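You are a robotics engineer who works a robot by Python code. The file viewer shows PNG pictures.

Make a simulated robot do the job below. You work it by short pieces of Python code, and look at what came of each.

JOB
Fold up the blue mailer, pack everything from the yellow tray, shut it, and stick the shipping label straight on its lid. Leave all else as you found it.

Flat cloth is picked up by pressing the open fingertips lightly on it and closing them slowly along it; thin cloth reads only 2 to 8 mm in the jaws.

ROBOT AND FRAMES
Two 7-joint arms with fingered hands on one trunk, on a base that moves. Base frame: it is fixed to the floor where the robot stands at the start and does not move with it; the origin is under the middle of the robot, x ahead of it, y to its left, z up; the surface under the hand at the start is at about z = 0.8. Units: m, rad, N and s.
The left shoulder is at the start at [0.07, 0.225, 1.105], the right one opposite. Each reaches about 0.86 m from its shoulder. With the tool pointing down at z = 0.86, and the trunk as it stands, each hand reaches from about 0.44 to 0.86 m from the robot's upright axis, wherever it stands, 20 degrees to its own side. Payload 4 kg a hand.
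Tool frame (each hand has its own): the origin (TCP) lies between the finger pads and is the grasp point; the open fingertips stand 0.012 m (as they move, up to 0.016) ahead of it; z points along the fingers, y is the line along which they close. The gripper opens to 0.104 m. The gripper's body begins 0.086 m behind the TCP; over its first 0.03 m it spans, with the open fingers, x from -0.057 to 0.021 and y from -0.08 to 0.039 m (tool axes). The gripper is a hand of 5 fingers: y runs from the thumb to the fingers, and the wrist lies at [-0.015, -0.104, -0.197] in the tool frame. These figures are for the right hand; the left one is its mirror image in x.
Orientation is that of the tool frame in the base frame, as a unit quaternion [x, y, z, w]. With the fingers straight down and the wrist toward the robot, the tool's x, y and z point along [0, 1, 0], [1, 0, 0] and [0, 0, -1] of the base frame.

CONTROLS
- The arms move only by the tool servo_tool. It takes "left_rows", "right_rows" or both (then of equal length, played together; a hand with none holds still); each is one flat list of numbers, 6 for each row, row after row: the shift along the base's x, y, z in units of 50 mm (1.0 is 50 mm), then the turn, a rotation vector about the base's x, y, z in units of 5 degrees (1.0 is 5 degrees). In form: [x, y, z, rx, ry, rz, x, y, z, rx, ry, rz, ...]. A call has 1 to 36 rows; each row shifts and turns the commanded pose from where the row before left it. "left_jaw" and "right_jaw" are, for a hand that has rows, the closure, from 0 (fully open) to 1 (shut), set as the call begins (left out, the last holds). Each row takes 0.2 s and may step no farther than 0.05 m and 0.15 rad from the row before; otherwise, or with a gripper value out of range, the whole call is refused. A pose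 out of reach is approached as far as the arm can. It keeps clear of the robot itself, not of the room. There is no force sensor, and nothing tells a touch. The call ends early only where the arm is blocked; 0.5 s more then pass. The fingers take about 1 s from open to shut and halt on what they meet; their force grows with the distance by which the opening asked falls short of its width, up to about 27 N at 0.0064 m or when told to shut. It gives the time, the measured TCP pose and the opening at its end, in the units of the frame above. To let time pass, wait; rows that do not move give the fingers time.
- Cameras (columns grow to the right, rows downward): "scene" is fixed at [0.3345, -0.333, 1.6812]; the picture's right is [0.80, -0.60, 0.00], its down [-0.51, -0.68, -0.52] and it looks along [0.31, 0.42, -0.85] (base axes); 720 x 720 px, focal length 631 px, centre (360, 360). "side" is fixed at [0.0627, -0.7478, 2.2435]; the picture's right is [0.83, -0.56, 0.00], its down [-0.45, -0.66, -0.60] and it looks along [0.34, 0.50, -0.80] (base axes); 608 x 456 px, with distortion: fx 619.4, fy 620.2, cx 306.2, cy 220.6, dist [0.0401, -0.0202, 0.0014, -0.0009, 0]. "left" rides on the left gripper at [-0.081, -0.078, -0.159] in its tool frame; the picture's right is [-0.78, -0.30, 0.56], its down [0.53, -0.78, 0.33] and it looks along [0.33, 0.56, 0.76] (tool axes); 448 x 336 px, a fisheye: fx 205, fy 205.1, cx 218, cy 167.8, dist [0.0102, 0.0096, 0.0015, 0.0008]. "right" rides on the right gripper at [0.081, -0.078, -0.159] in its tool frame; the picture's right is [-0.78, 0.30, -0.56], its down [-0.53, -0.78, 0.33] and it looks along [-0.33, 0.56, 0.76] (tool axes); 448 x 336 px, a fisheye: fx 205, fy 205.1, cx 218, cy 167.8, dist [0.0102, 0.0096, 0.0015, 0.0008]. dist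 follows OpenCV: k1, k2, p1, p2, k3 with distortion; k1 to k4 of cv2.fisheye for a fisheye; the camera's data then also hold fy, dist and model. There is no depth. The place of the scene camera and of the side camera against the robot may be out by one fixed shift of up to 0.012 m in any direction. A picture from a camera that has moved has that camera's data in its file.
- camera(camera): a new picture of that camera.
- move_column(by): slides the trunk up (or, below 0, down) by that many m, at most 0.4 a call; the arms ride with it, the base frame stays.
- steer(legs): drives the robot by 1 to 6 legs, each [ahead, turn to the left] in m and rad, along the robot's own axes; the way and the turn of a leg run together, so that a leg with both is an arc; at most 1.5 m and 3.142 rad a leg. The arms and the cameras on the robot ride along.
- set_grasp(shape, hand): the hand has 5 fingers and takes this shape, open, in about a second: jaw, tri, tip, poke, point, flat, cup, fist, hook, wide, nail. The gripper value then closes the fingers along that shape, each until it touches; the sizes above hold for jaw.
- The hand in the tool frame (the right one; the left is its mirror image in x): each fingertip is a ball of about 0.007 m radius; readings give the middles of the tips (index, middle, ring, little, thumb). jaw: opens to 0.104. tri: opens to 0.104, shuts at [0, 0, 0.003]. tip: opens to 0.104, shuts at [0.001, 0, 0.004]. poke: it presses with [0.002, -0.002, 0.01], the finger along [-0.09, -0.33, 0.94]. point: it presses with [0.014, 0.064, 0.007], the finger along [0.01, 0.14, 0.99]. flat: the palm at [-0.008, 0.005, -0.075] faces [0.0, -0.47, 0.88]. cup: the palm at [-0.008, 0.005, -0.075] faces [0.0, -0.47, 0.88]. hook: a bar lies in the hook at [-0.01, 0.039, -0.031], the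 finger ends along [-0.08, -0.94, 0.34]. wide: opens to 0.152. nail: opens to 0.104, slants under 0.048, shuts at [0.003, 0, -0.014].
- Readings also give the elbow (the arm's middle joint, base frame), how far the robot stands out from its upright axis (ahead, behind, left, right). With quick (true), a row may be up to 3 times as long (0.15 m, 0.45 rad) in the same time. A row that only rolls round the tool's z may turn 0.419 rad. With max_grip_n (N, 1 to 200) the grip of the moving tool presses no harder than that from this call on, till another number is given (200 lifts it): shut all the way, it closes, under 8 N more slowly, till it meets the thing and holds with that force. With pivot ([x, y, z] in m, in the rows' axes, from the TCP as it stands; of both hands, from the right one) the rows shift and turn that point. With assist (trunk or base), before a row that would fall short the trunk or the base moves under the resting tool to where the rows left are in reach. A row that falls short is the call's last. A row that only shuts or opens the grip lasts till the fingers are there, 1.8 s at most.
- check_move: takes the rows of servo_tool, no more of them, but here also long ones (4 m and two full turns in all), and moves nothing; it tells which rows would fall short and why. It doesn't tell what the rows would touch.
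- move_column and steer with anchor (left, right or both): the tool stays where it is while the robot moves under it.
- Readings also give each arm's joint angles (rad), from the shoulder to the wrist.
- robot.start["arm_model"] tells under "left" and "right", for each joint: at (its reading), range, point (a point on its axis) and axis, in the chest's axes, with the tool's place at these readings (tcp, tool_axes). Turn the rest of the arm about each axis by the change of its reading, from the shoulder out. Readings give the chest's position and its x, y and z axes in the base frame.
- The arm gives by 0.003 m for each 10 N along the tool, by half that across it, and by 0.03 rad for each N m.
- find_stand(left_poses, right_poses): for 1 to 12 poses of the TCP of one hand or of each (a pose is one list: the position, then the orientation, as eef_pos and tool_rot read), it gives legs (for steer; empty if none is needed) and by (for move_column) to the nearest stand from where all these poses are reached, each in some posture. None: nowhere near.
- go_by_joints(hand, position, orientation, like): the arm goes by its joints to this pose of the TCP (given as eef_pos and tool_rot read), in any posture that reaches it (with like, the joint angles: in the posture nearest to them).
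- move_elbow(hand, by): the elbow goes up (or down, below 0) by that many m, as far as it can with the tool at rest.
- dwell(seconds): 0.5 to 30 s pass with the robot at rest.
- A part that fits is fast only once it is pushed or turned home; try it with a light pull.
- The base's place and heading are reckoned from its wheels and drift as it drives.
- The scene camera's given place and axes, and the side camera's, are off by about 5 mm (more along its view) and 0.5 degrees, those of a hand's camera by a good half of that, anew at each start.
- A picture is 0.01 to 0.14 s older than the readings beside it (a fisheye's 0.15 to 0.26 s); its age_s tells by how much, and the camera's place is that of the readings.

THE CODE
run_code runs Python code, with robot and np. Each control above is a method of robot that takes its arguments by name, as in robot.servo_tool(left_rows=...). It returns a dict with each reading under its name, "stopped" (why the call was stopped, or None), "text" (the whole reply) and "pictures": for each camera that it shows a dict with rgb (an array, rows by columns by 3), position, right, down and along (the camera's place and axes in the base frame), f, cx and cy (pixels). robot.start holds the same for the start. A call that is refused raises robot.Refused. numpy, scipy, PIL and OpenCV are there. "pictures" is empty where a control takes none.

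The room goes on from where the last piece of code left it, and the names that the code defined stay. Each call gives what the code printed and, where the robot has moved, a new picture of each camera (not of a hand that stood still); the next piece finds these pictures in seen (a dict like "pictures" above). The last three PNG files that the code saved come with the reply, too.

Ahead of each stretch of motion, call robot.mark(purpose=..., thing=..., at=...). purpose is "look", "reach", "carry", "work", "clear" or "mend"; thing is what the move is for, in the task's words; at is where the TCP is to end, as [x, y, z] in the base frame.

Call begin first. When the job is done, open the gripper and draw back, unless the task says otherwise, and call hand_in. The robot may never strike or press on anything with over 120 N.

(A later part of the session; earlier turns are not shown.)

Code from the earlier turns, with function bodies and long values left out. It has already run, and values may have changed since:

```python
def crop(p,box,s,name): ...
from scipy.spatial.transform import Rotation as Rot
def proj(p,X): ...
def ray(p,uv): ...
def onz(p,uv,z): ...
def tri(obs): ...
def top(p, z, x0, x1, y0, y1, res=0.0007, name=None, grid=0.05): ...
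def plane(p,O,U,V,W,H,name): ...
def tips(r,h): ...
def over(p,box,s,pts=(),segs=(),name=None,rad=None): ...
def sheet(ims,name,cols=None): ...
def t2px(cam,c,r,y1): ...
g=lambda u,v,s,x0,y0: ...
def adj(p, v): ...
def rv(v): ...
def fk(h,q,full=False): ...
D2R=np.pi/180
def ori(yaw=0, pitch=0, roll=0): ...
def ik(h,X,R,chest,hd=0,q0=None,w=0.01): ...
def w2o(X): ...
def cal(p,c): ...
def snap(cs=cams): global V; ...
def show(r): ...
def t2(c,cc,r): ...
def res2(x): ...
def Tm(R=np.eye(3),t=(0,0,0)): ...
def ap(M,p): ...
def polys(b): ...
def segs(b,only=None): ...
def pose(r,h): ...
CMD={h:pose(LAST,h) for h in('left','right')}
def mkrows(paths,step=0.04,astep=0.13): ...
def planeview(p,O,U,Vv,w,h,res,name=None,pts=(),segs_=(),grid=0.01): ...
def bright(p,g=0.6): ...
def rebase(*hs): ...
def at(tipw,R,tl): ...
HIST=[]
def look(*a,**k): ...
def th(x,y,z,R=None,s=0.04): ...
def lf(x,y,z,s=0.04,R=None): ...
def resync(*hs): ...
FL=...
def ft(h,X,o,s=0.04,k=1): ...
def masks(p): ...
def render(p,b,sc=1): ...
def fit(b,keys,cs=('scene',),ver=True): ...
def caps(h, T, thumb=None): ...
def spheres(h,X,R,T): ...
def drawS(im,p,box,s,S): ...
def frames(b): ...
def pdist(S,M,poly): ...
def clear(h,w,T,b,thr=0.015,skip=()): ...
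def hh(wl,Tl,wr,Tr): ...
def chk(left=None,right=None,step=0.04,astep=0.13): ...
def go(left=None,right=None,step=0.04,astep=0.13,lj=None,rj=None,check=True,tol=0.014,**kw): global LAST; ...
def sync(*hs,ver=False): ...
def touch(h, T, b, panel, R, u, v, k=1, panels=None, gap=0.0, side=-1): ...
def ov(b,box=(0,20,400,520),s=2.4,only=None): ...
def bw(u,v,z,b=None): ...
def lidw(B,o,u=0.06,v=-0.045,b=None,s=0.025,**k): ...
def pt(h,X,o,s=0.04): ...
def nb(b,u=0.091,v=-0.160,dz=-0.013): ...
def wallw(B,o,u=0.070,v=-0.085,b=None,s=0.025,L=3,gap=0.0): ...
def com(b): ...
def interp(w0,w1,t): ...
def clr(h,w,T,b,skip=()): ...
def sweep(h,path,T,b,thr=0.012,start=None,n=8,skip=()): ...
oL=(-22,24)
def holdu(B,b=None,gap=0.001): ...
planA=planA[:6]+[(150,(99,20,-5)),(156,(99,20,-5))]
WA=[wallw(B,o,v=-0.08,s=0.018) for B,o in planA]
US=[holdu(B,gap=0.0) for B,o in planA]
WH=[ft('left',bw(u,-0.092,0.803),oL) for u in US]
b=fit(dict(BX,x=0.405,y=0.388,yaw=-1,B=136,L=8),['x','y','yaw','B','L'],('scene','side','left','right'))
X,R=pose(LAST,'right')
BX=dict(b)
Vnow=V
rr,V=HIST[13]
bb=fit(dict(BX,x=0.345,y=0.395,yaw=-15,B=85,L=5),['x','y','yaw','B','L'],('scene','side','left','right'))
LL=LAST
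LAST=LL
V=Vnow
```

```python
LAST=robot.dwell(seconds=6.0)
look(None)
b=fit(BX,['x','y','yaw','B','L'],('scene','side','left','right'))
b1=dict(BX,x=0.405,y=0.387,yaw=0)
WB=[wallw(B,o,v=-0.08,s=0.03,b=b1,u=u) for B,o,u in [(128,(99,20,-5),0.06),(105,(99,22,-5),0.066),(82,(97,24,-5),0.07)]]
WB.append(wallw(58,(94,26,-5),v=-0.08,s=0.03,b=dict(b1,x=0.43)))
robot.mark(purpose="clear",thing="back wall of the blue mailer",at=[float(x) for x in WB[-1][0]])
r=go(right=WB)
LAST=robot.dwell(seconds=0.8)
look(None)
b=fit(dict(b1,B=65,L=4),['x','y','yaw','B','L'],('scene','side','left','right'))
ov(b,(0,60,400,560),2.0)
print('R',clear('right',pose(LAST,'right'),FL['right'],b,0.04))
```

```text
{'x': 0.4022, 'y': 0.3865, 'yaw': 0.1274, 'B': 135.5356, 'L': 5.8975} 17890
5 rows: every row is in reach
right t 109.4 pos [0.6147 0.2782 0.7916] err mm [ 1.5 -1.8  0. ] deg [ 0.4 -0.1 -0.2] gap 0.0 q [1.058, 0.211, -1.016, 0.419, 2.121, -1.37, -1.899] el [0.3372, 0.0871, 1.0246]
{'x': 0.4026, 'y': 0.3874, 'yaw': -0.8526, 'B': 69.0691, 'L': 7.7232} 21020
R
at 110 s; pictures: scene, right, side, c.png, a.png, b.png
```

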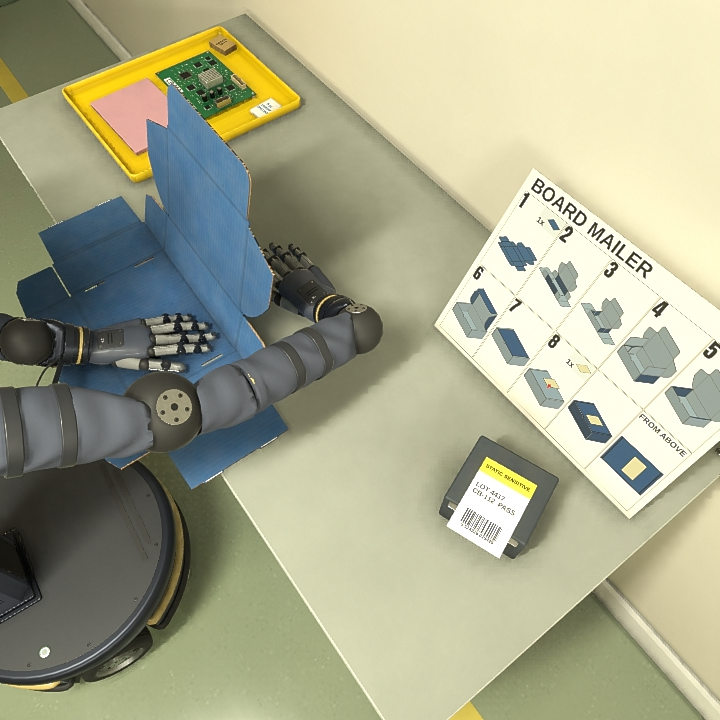

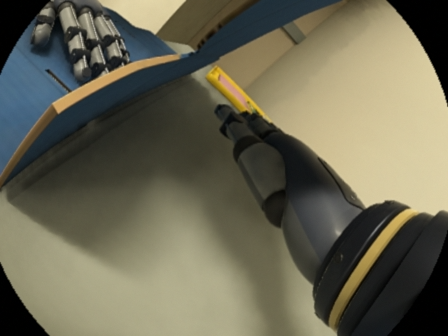

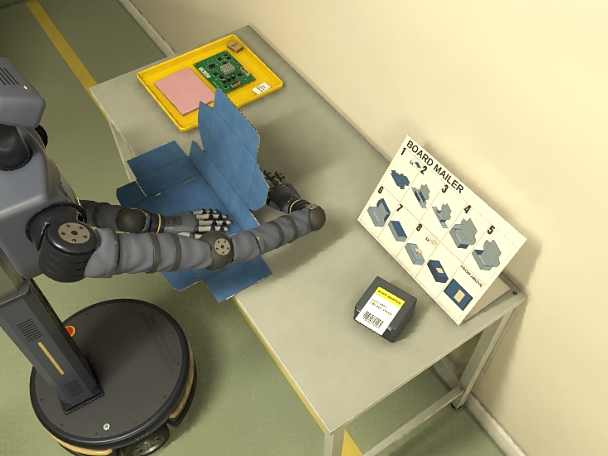

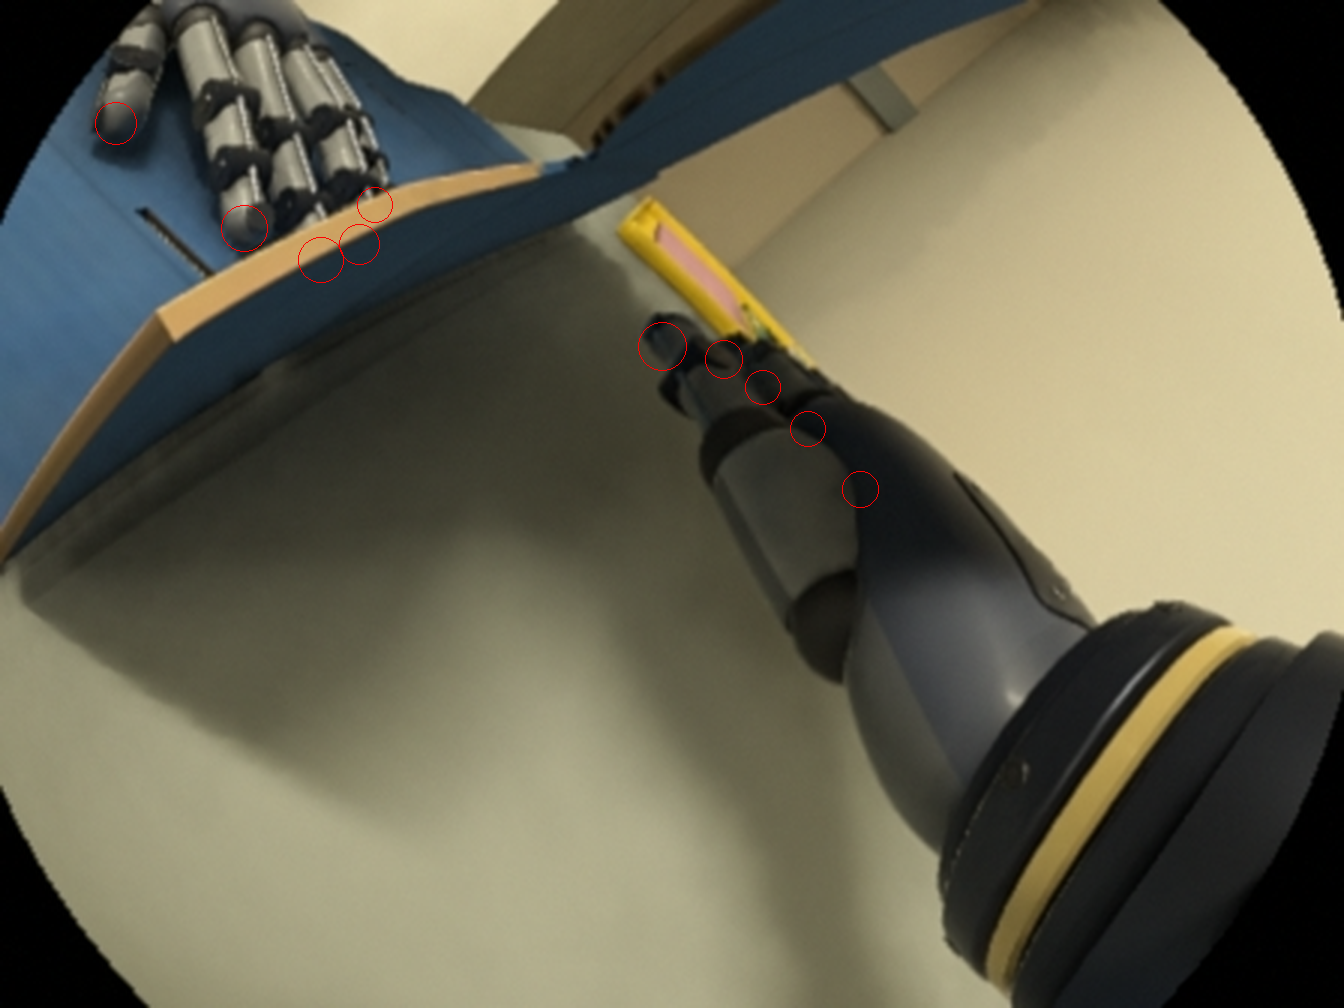

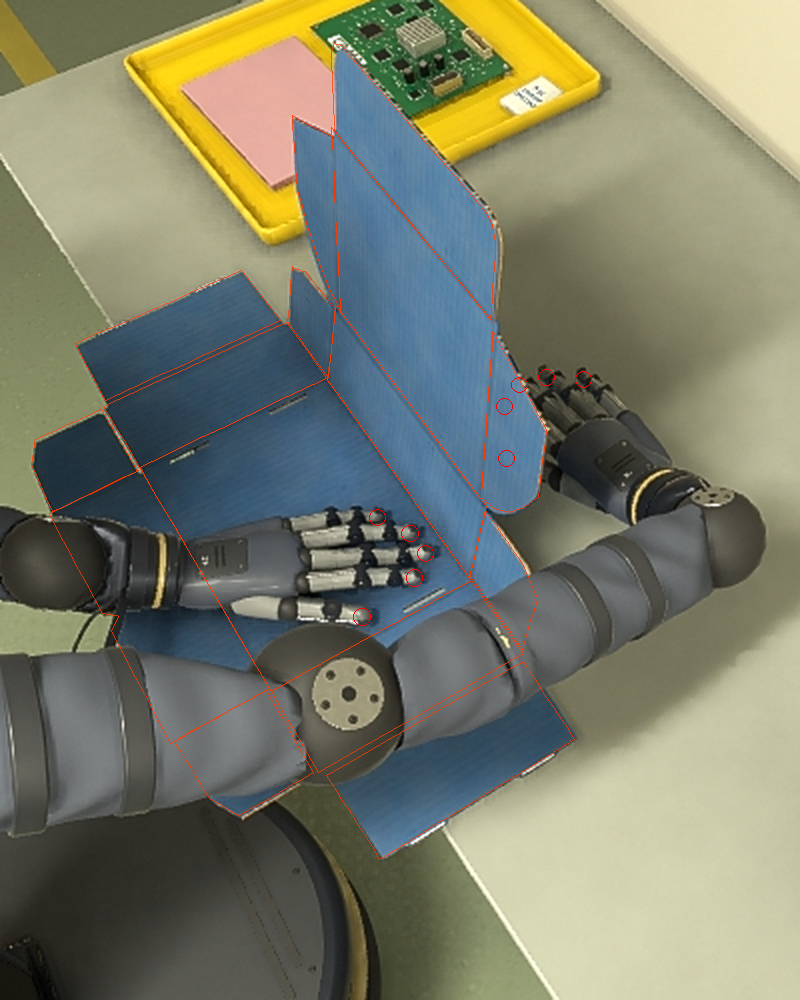

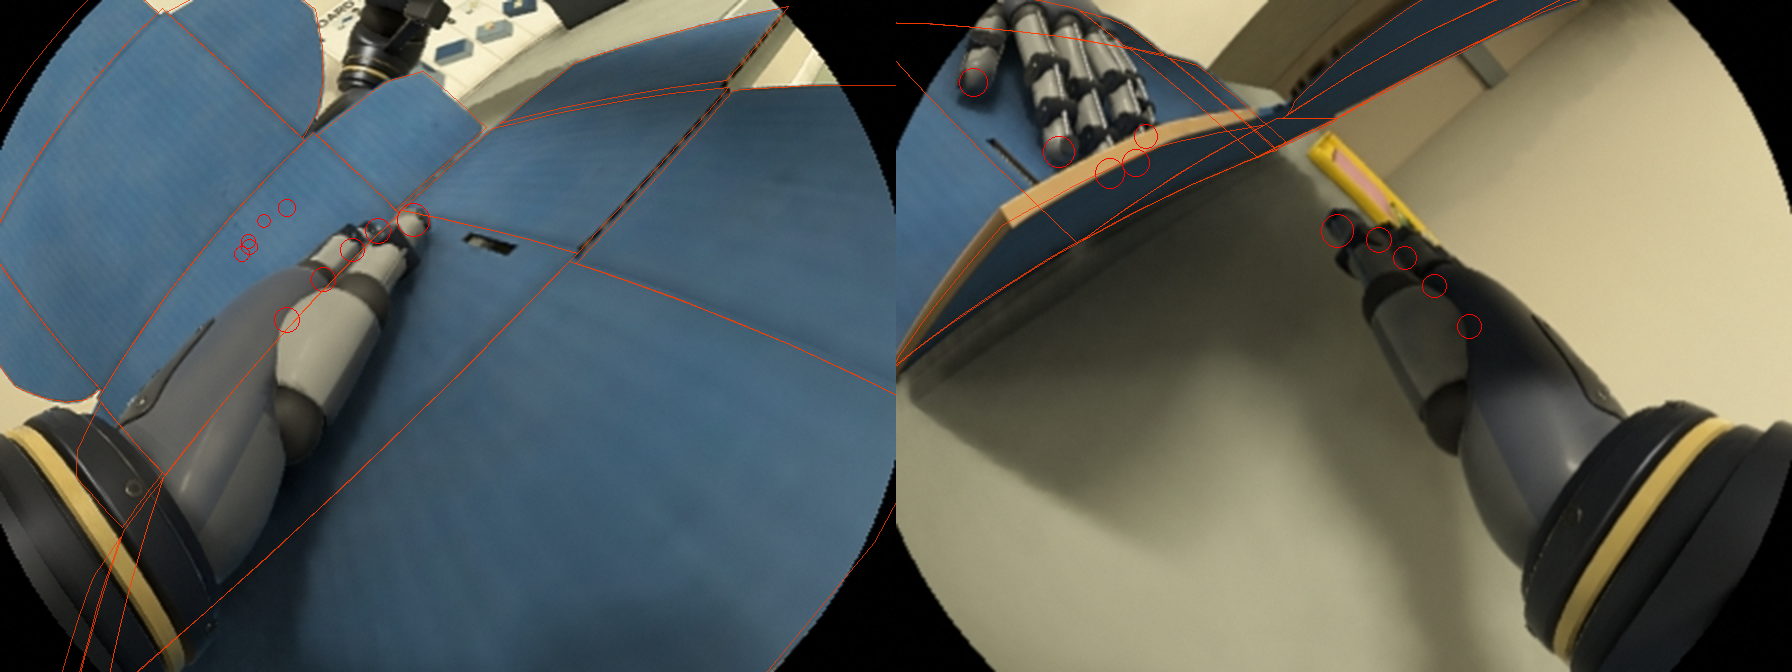

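```python
BX=dict(b)
V0=V
LAST=robot.dwell(seconds=2.5)
look(None)
b=fit(BX,['B','L'],('scene','side','left','right'))
from PIL import Image
d=np.abs(V['scene']['rgb'].astype(int)-V0['scene']['rgb'].astype(int)).max(2)
Image.fromarray(np.clip(d*4,0,255).astype('uint8')[40:480,0:400]).resize((800,880)).save('a.png')
d=np.abs(V['left']['rgb'].astype(int)-V0['left']['rgb'].astype(int)).max(2)
Image.fromarray(np.clip(d*4,0,255).astype('uint8')).resize((896,672)).save('b.png')
import os; os.remove('c.png')
```

```text
{'B': 71.0115, 'L': 4.8267} 21717
at 113 s; pictures: scene, side, a.png, b.png
```

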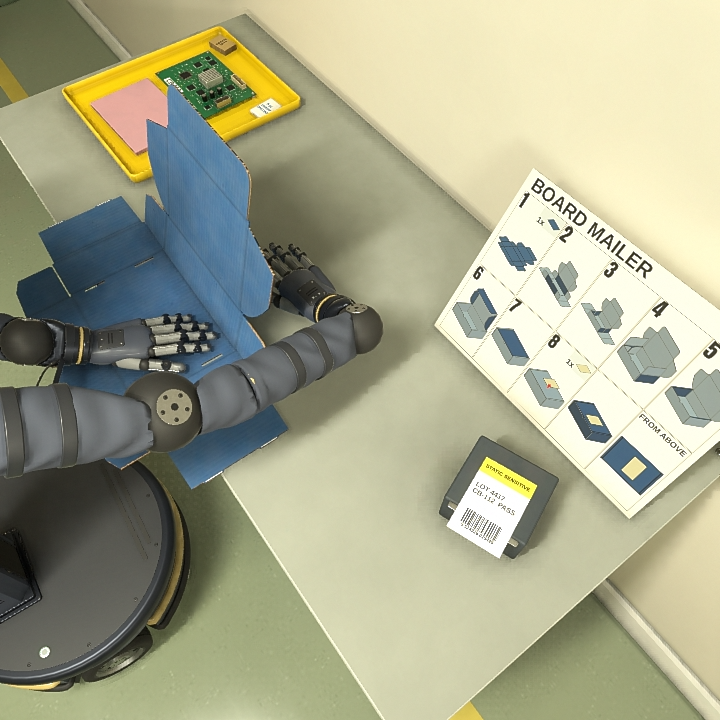

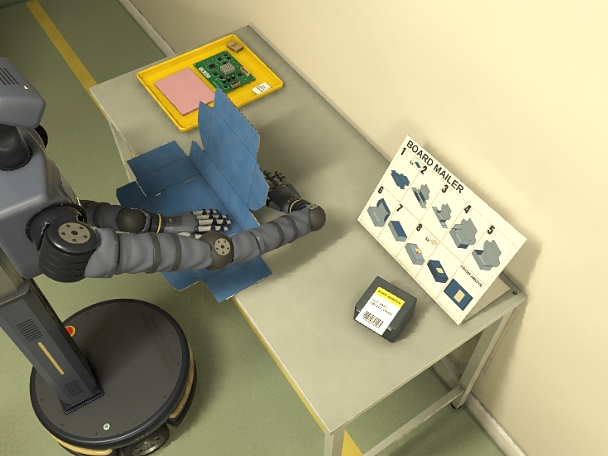

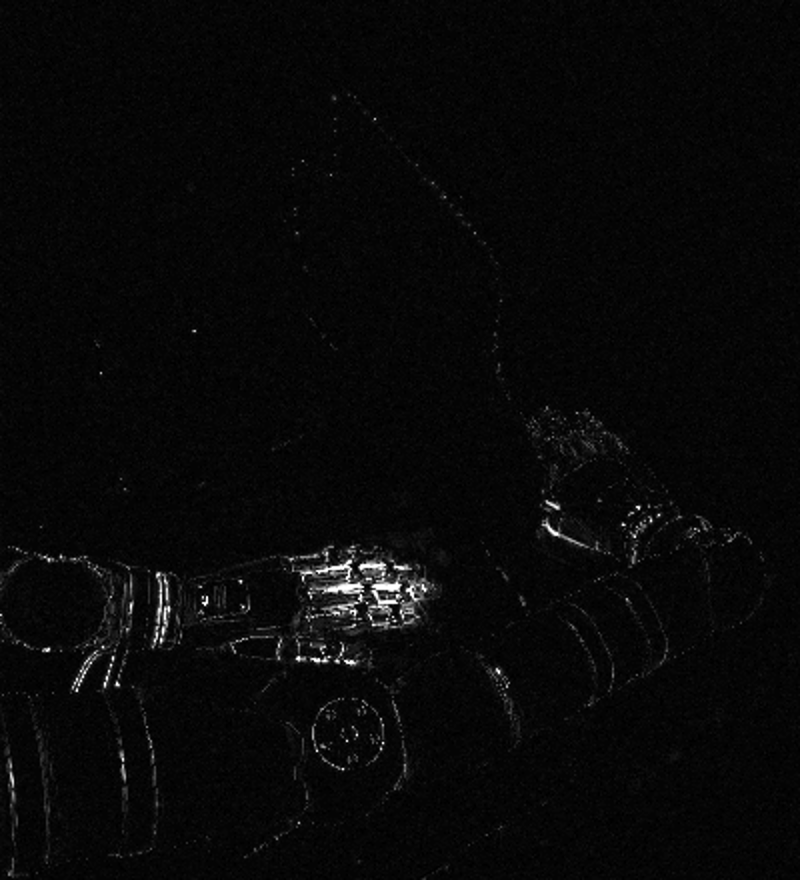

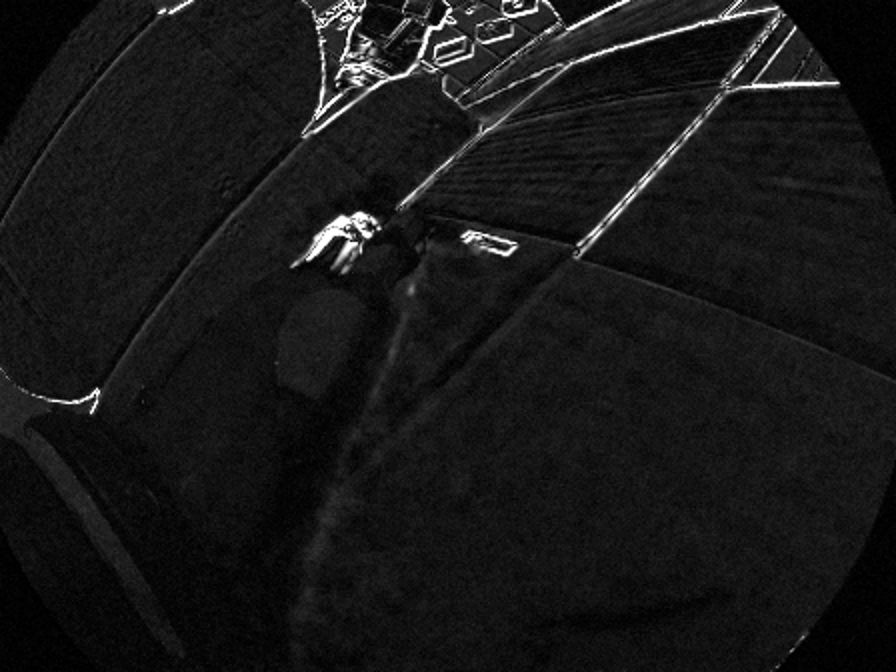

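```python
BX=dict(BX,x=0.4026,y=0.387,yaw=-0.5,B=70,L=5.5)
BT=dict(BX,x=0.446,yaw=0.5)
for o in [(-22,24,0),(-22,24,5),(-22,24,-5),(-22,28,0),(-22,22,7),(-22,22,-7)]:
    w=ft('left',bw(0.003,-0.045,0.801,BT),o); T_=np.array([w[0]+w[1]@t for t in FL['left']])
    print(o,np.round(T_[:,2],4),np.round(T_[4,:2],3),clear('left',w,FL['left'],dict(BT,B=165,L=-12),0.004))
```

```text
(-22, 24, 0) [0.8037 0.801  0.8025 0.8066 0.8091] [0.379 0.315] floor:f1 -8o | F:th -2i | table:f1 -5
(-22, 24, 5) [0.8017 0.801  0.8044 0.8104 0.8046] [0.379 0.315] floor:f1 -8o | F:th -5i | table:f1 -5
(-22, 24, -5) [0.8056 0.801  0.8006 0.8027 0.8135] [0.38  0.316] floor:f1 -8o | F:th 0i | table:f2 -6
(-22, 28, 0) [0.803  0.801  0.8019 0.8042 0.8053] [0.379 0.315] floor:f1 -8o | F:th -10i | table:f1 -5
(-22, 22, 7) [0.8013 0.801  0.8054 0.8131 0.8047] [0.379 0.314] floor:f1 -8o | F:th -3i | table:f1 -5
(-22, 22, -7) [0.8068 0.801  0.8001 0.8023 0.8171] [0.38  0.317] floor:f1 -8o | table:f2 -6
at 113 s; pictures: none, as the robot has not moved
```

```python
oH=(-22,21,9)
WL=[ft('left',bw(0.068,-0.075,0.816),(-22,23),0.02),ft('left',bw(0.076,-0.04,0.8125),(-21,23),0.035),ft('left',bw(0.081,-0.04,0.812,BT),(-21,23),0.014)]
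robot.mark(purpose="mend",thing="blue mailer (push it back onto the table)",at=[float(x) for x in WL[-1][0]])
r=go(left=WL)
look(None)
b=fit(BT,['x','y','yaw','B','L'],('scene','side','left','right'))
BX=dict(b)
WL=[ft('left',bw(0.06,-0.042,0.818),(-22,22,3),0.03),ft('left',bw(0.004,-0.045,0.817),oH,0.035),ft('left',bw(0.003,-0.045,0.8005),oH,0.009)]
robot.mark(purpose="reach",thing="floor of the blue mailer (hold it down)",at=[float(x) for x in WL[-1][0]])
r=go(left=WL)
print(np.round(tips(LAST,'left'),4))
look(BX,(0,60,400,560),2.0)
```

```text
7 rows: every row is in reach
left t 114.6 pos [0.4411 0.3702 0.7576] err mm [0.1 0.8 2.1] deg [-0.2 -0.8 -0.2] gap 0.0 q [-0.021, 0.288, -0.768, 1.991, -0.398, -0.864, 0.677] el [0.0856, 0.681, 0.8553]
{'x': 0.4397, 'y': 0.3836, 'yaw': 1.6972, 'B': 63.7258, 'L': 3.9246} 19438
5 rows: every row is in reach
left t 116.2 pos [0.3625 0.3706 0.7508] err mm [3.1 0.1 4.7] deg [-1.  -0.9 -0.1] gap 0.0 q [-0.201, 0.284, -0.878, 2.1, -0.691, -0.96, 0.67] el [0.024, 0.6829, 0.8555]
[[0.4297 0.3238 0.8078]
 [0.4481 0.3378 0.8097]
 [0.4469 0.3627 0.8141]
 [0.4322 0.3913 0.8201]
 [0.3756 0.3112 0.8105]]
at 116 s; pictures: scene, left, side, a.png, b.png, c.png
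```

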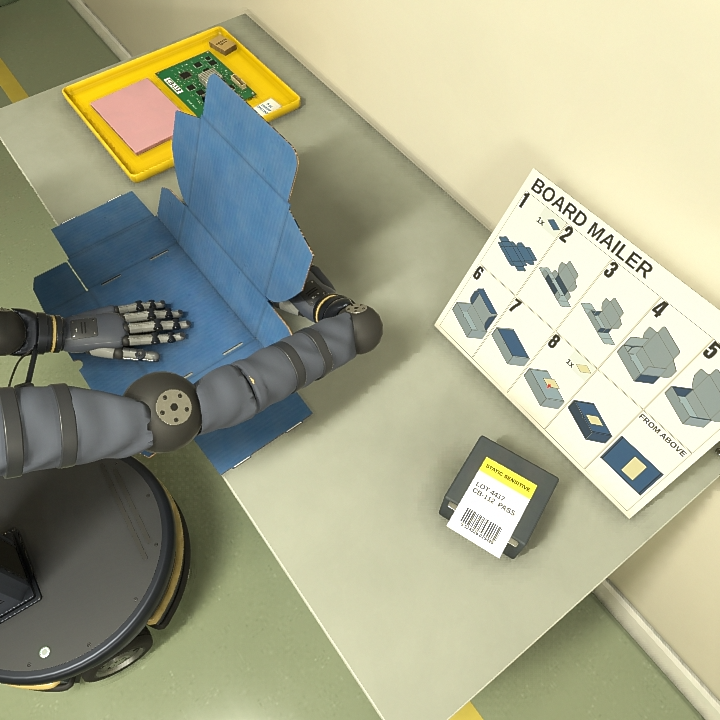

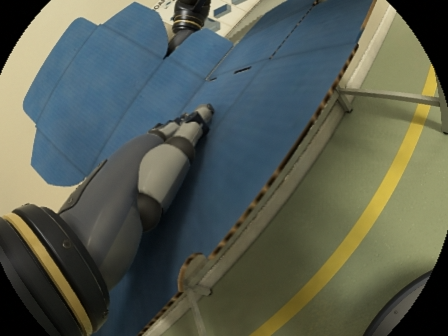

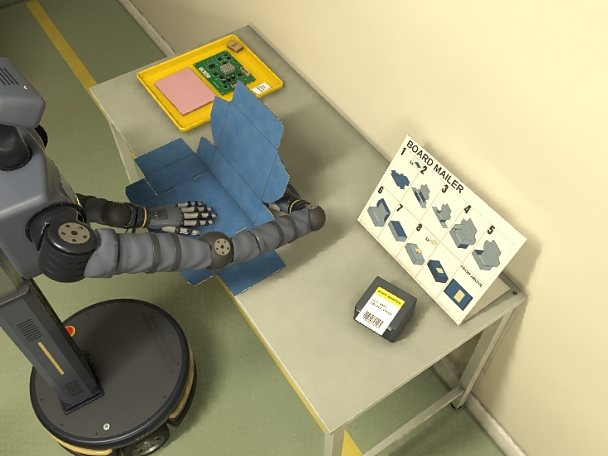

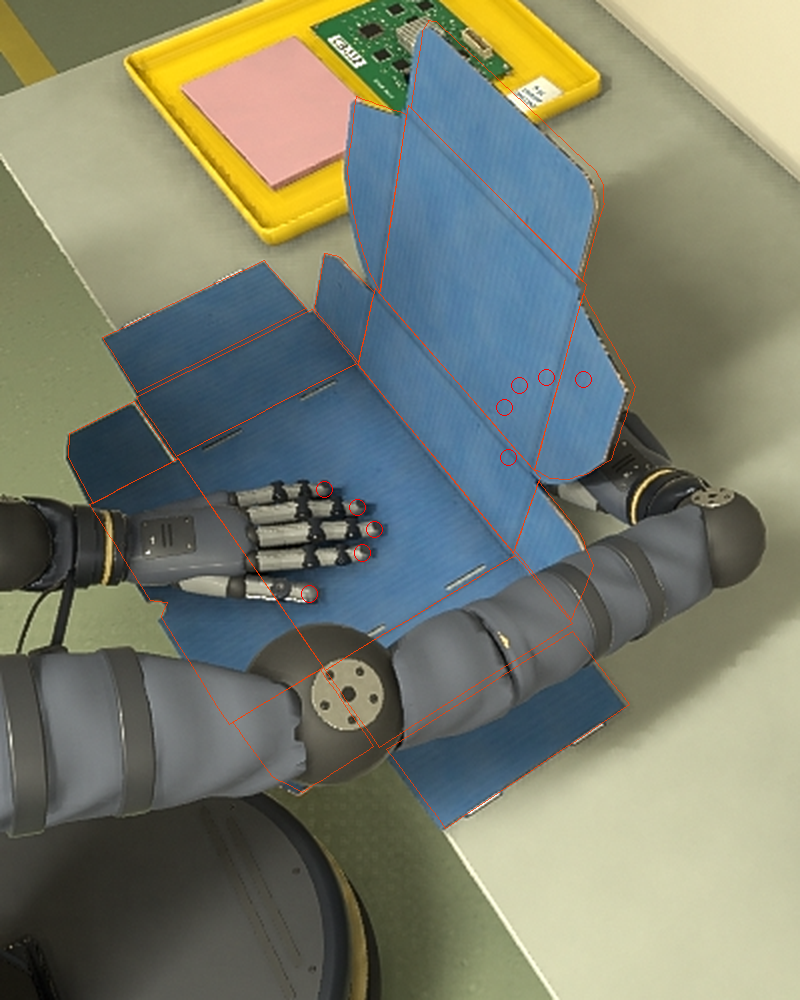

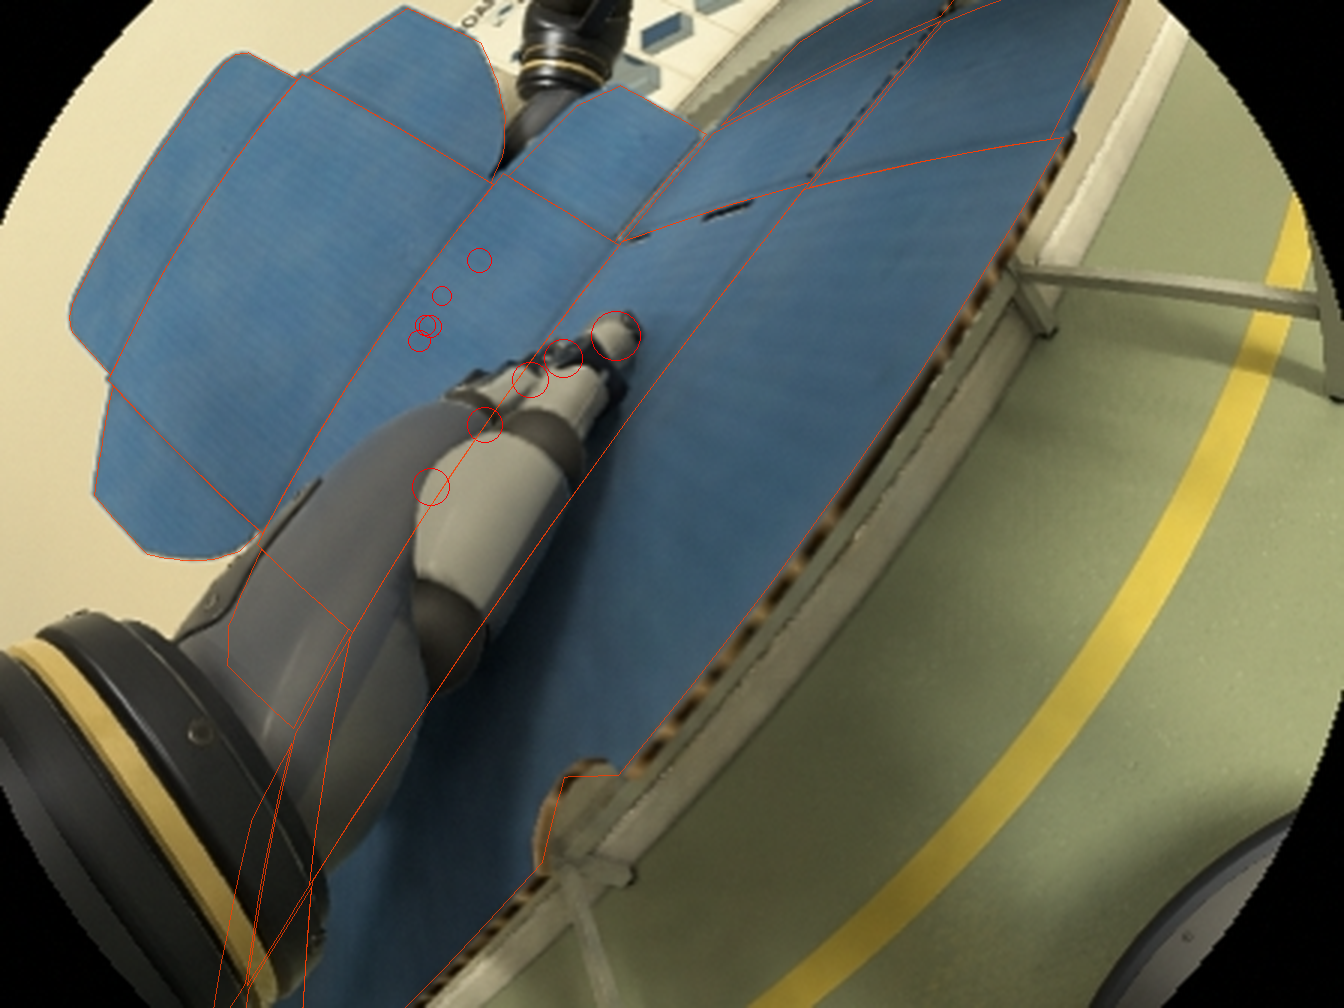

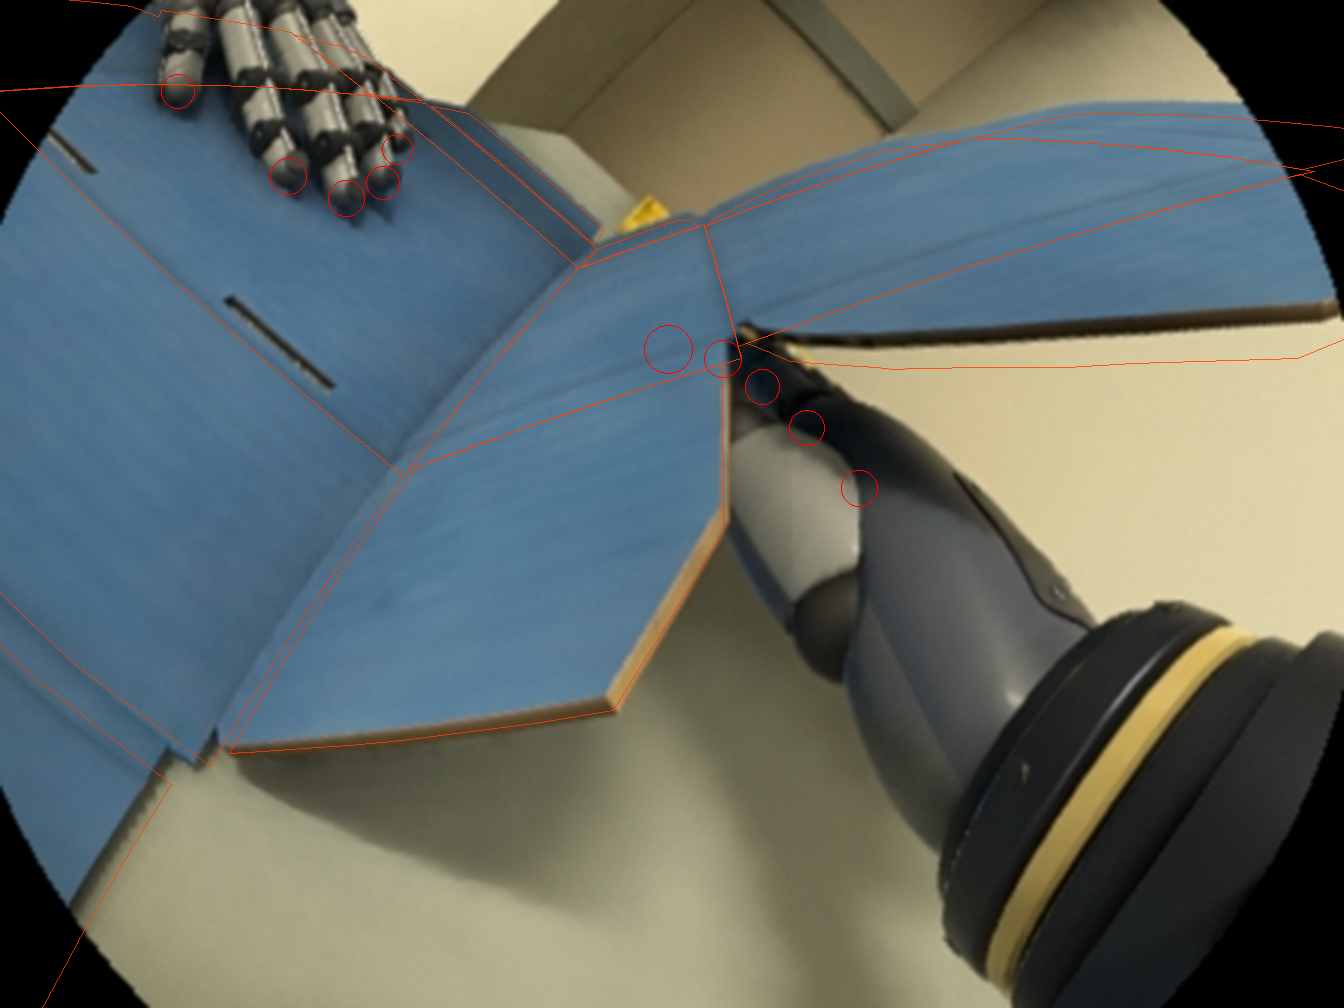

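```python
BX=dict(BX,x=0.4397,y=0.3845,yaw=1.5,B=66,L=4)
planA=[(80,(96,24,-5)),(98,(98,22,-5)),(116,(98,20,-5)),(131,(98,20,-5)),(143,(98,20,-5))]
WA=[wallw(B,o,v=-0.075,s=0.022) for B,o in planA]
robot.mark(purpose="work",thing="back wall of the blue mailer",at=[float(x) for x in wallw(166,(98,20,-7),v=-0.075)[0]])
r=go(right=WA)
look(None)
b=fit(dict(BX,B=140,L=6),['x','y','yaw','B','L'],('scene','side','left','right'))
ov(b,(0,150,360,560),2.0)
```

```text
5 rows: every row is in reach
right t 117.7 pos [0.534  0.2823 0.7928] err mm [1.4 0.8 1.7] deg [ 0.5  0.4 -0.5] gap 0.0 q [0.913, 0.513, -1.114, 1.117, 2.051, -1.178, -1.611] el [0.2807, -0.0047, 1.0019]
{'x': 0.4412, 'y': 0.386, 'yaw': 1.7764, 'B': 136.75, 'L': 6.739} 16809
at 118 s; pictures: scene, right, side, c.png, a.png, b.png
```

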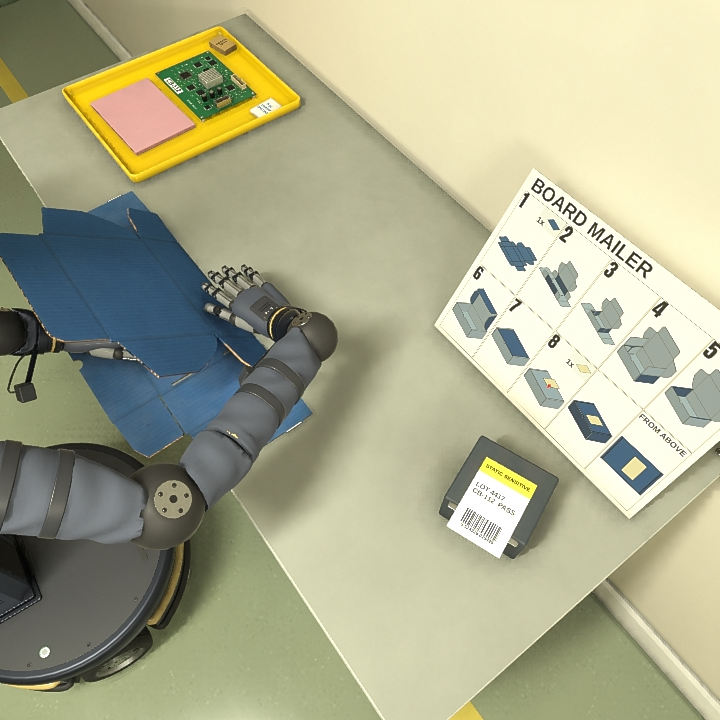

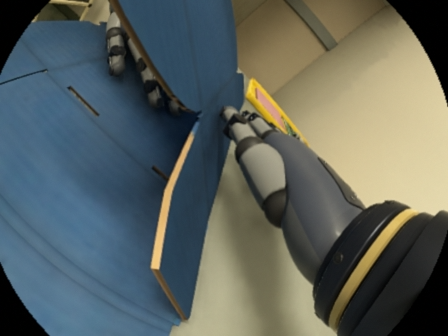

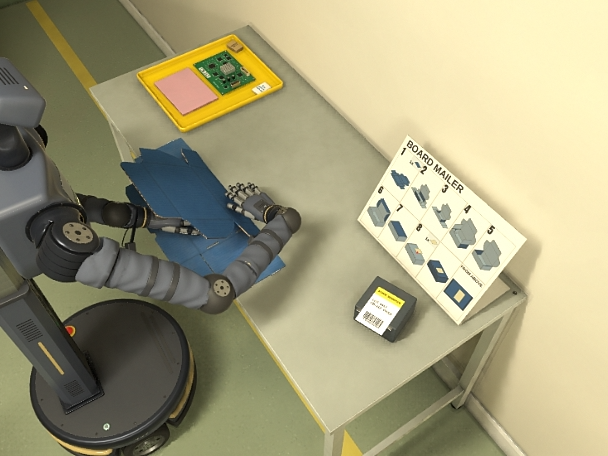

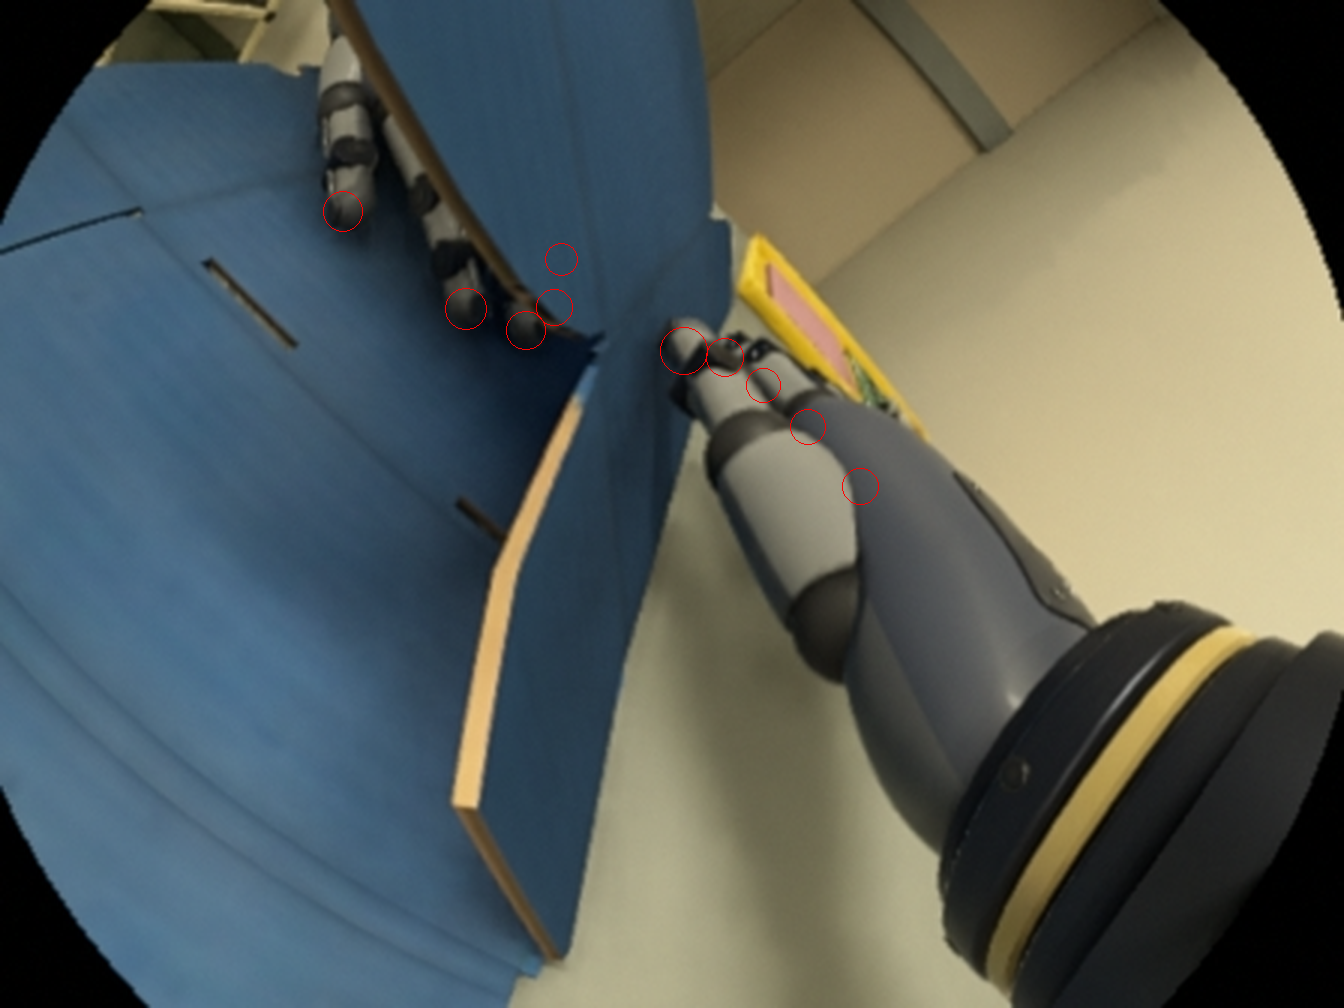

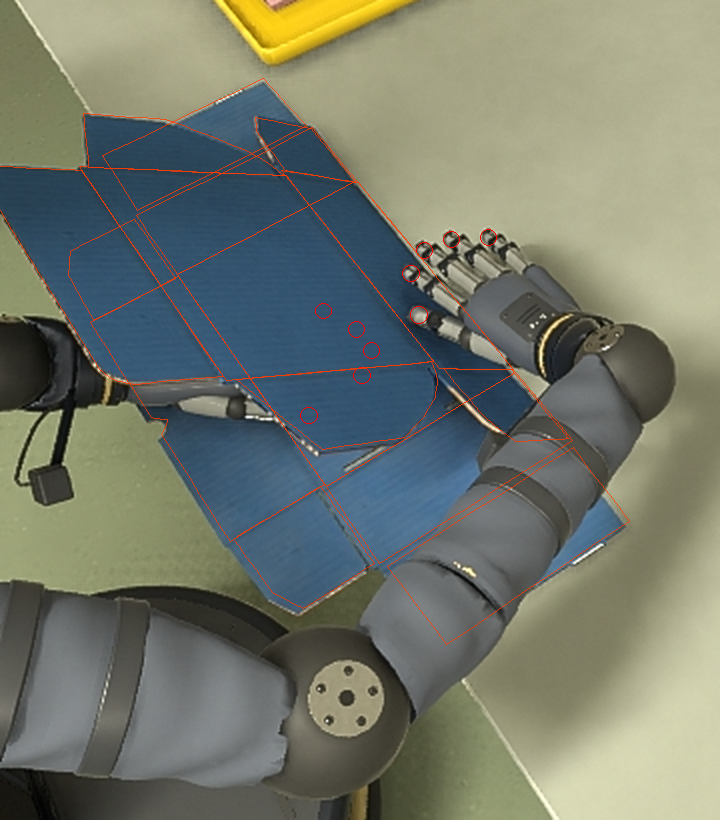

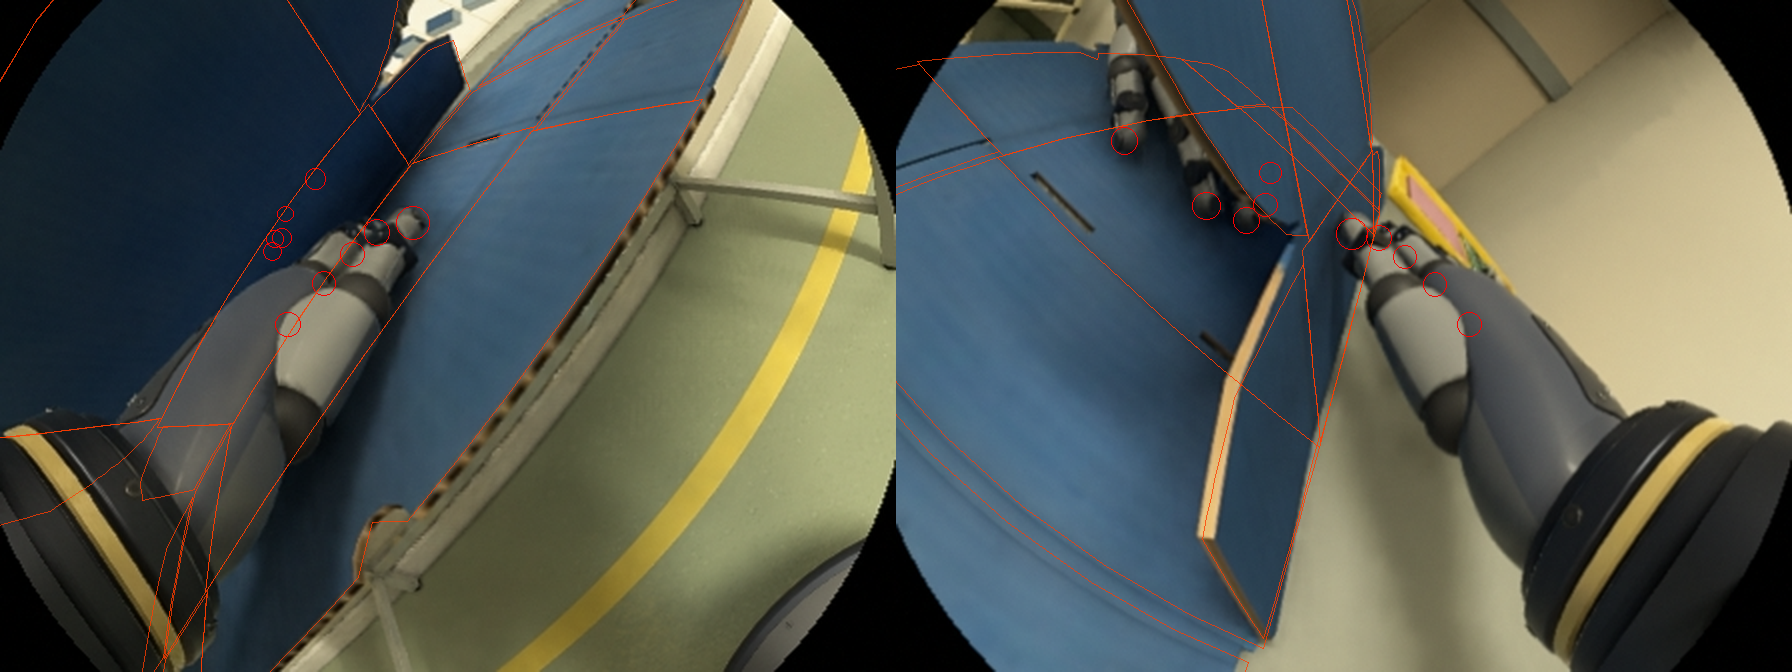

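```python
V0=V; b0=dict(b)
r=go(right=[wallw(146,(98,20,-5),v=-0.075,s=0.022)])
LAST=robot.dwell(seconds=0.5)
look(None)
b=fit(b0,['x','y','yaw','B','L'],('scene','side','left','right'))
d=np.abs(V['scene']['rgb'].astype(int)-V0['scene']['rgb'].astype(int)).max(2)
Image.fromarray(np.clip(d*4,0,255).astype('uint8')[150:500,0:400]).resize((1000,875)).save('a.png')
os.remove('b.png'); os.remove('c.png')
X,R=pose(LAST,'right'); print('thumb tool',R.T@(tips(LAST,'right')[4]-X), tips(LAST,'right')[4], (X-CMD['right'][0])*1e3)
```

```text
1 rows: every row is in reach
right t 118.4 pos [0.531  0.2802 0.7893] err mm [ 1.  -1.2  0.9] deg [ 0.9  0.8 -0.6] gap 0.0 q [0.906, 0.515, -1.11, 1.117, 2.056, -1.18, -1.614] el [0.2838, -0.0064, 0.9983]
{'x': 0.4403, 'y': 0.3851, 'yaw': 2.0388, 'B': 135.9218, 'L': 8.9955} 17038
thumb tool [ 0.0371  0.0579 -0.0484] [0.4845 0.311  0.8543] [ 1.3851 -0.2136  2.6572]
at 119 s; pictures: scene, side, a.png
```

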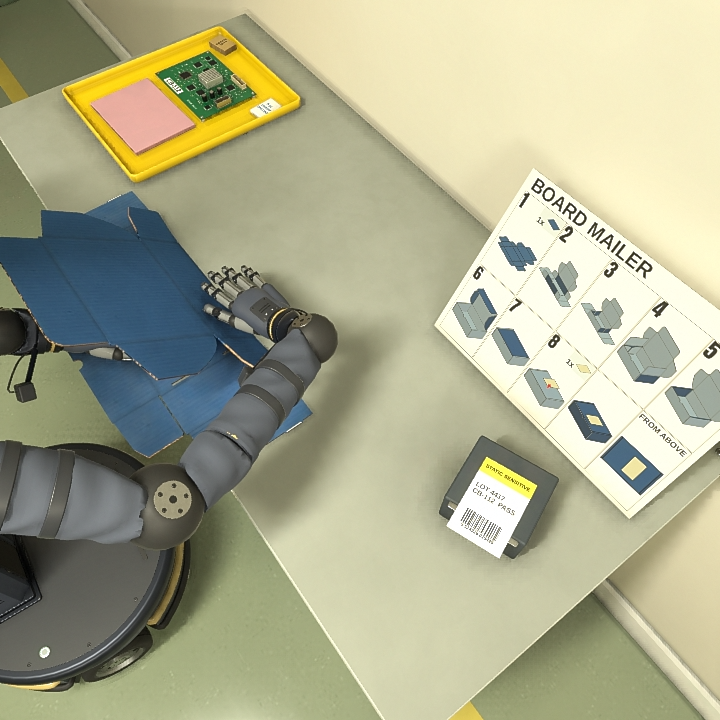

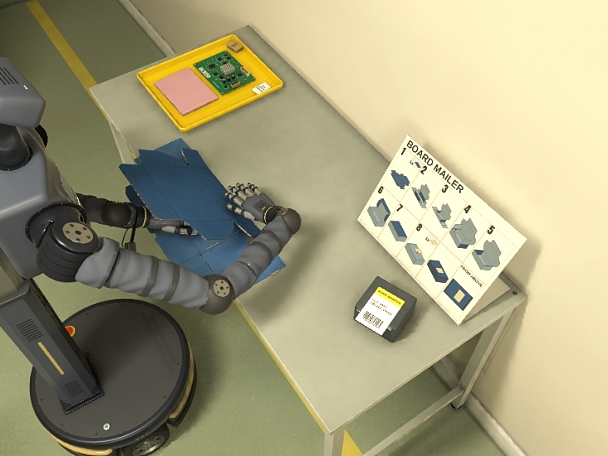

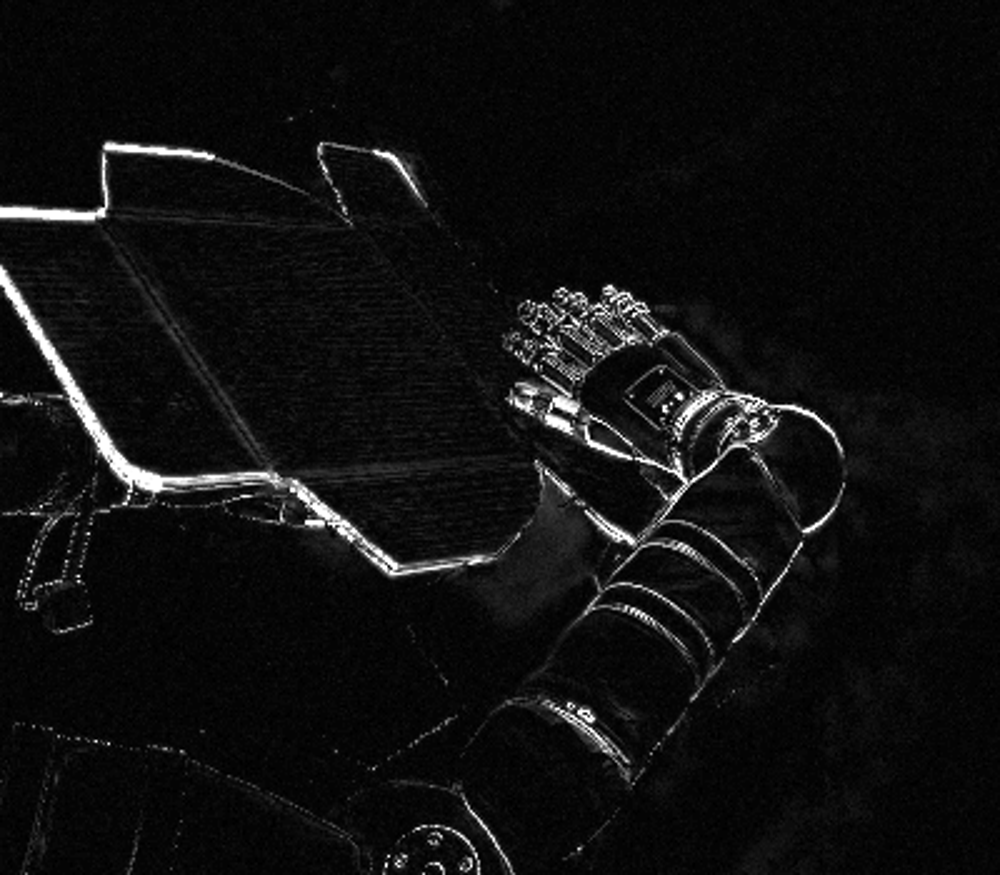

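```python
LAST=robot.dwell(seconds=14.0)
look(None)
b=fit(b,['x','y','yaw','B','L'],('scene','side','left','right'))
X,R=pose(LAST,'right'); print('thumb tool',R.T@(tips(LAST,'right')[4]-X), tips(LAST,'right')[4], (X-CMD['right'][0])*1e3, np.round(Rot.from_matrix(R@CMD['right'][1].T).as_rotvec()/D2R,1))
WB=[wallw(B,o,v=-0.078,s=0.028) for B,o in [(124,(98,20,-5)),(102,(98,22,-5)),(82,(96,24,-5)),(66,(93,26,-5))]]
robot.mark(purpose="clear",thing="back wall of the blue mailer",at=[float(x) for x in WB[-1][0]])
r=go(right=WB)
LAST=robot.dwell(seconds=0.6)
look(None)
b=fit(dict(BX,B=78,L=5),['x','y','yaw','B','L'],('scene','side','left','right'))
ov(b,(0,60,400,560),2.0)
print('R',clear('right',pose(LAST,'right'),FL['right'],b,0.04))
```

```text
{'x': 0.4393, 'y': 0.3835, 'yaw': 1.6624, 'B': 135.5098, 'L': 9.1692} 17136
thumb tool [ 0.0333  0.0587 -0.0474] [0.4868 0.3121 0.8527] [ 0.4851 -0.7136  1.7572] [ 0.8  0.7 -0.4]
4 rows: every row is in reach
right t 134.3 pos [0.6177 0.2822 0.7981] err mm [ 0.6 -1.1  0.7] deg [ 0.2  0.1 -0.1] gap 0.0 q [1.084, 0.188, -1.037, 0.368, 2.136, -1.391, -1.913] el [0.3397, 0.0932, 1.0312]
{'x': 0.4394, 'y': 0.3839, 'yaw': 1.0078, 'B': 76.9118, 'L': 3.1615} 18589
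R B:th 15o | L:th 19o | WR:th 29o | EBR:th 28o
at 135 s; pictures: scene, right, left, side, c.png, a.png, b.png
```

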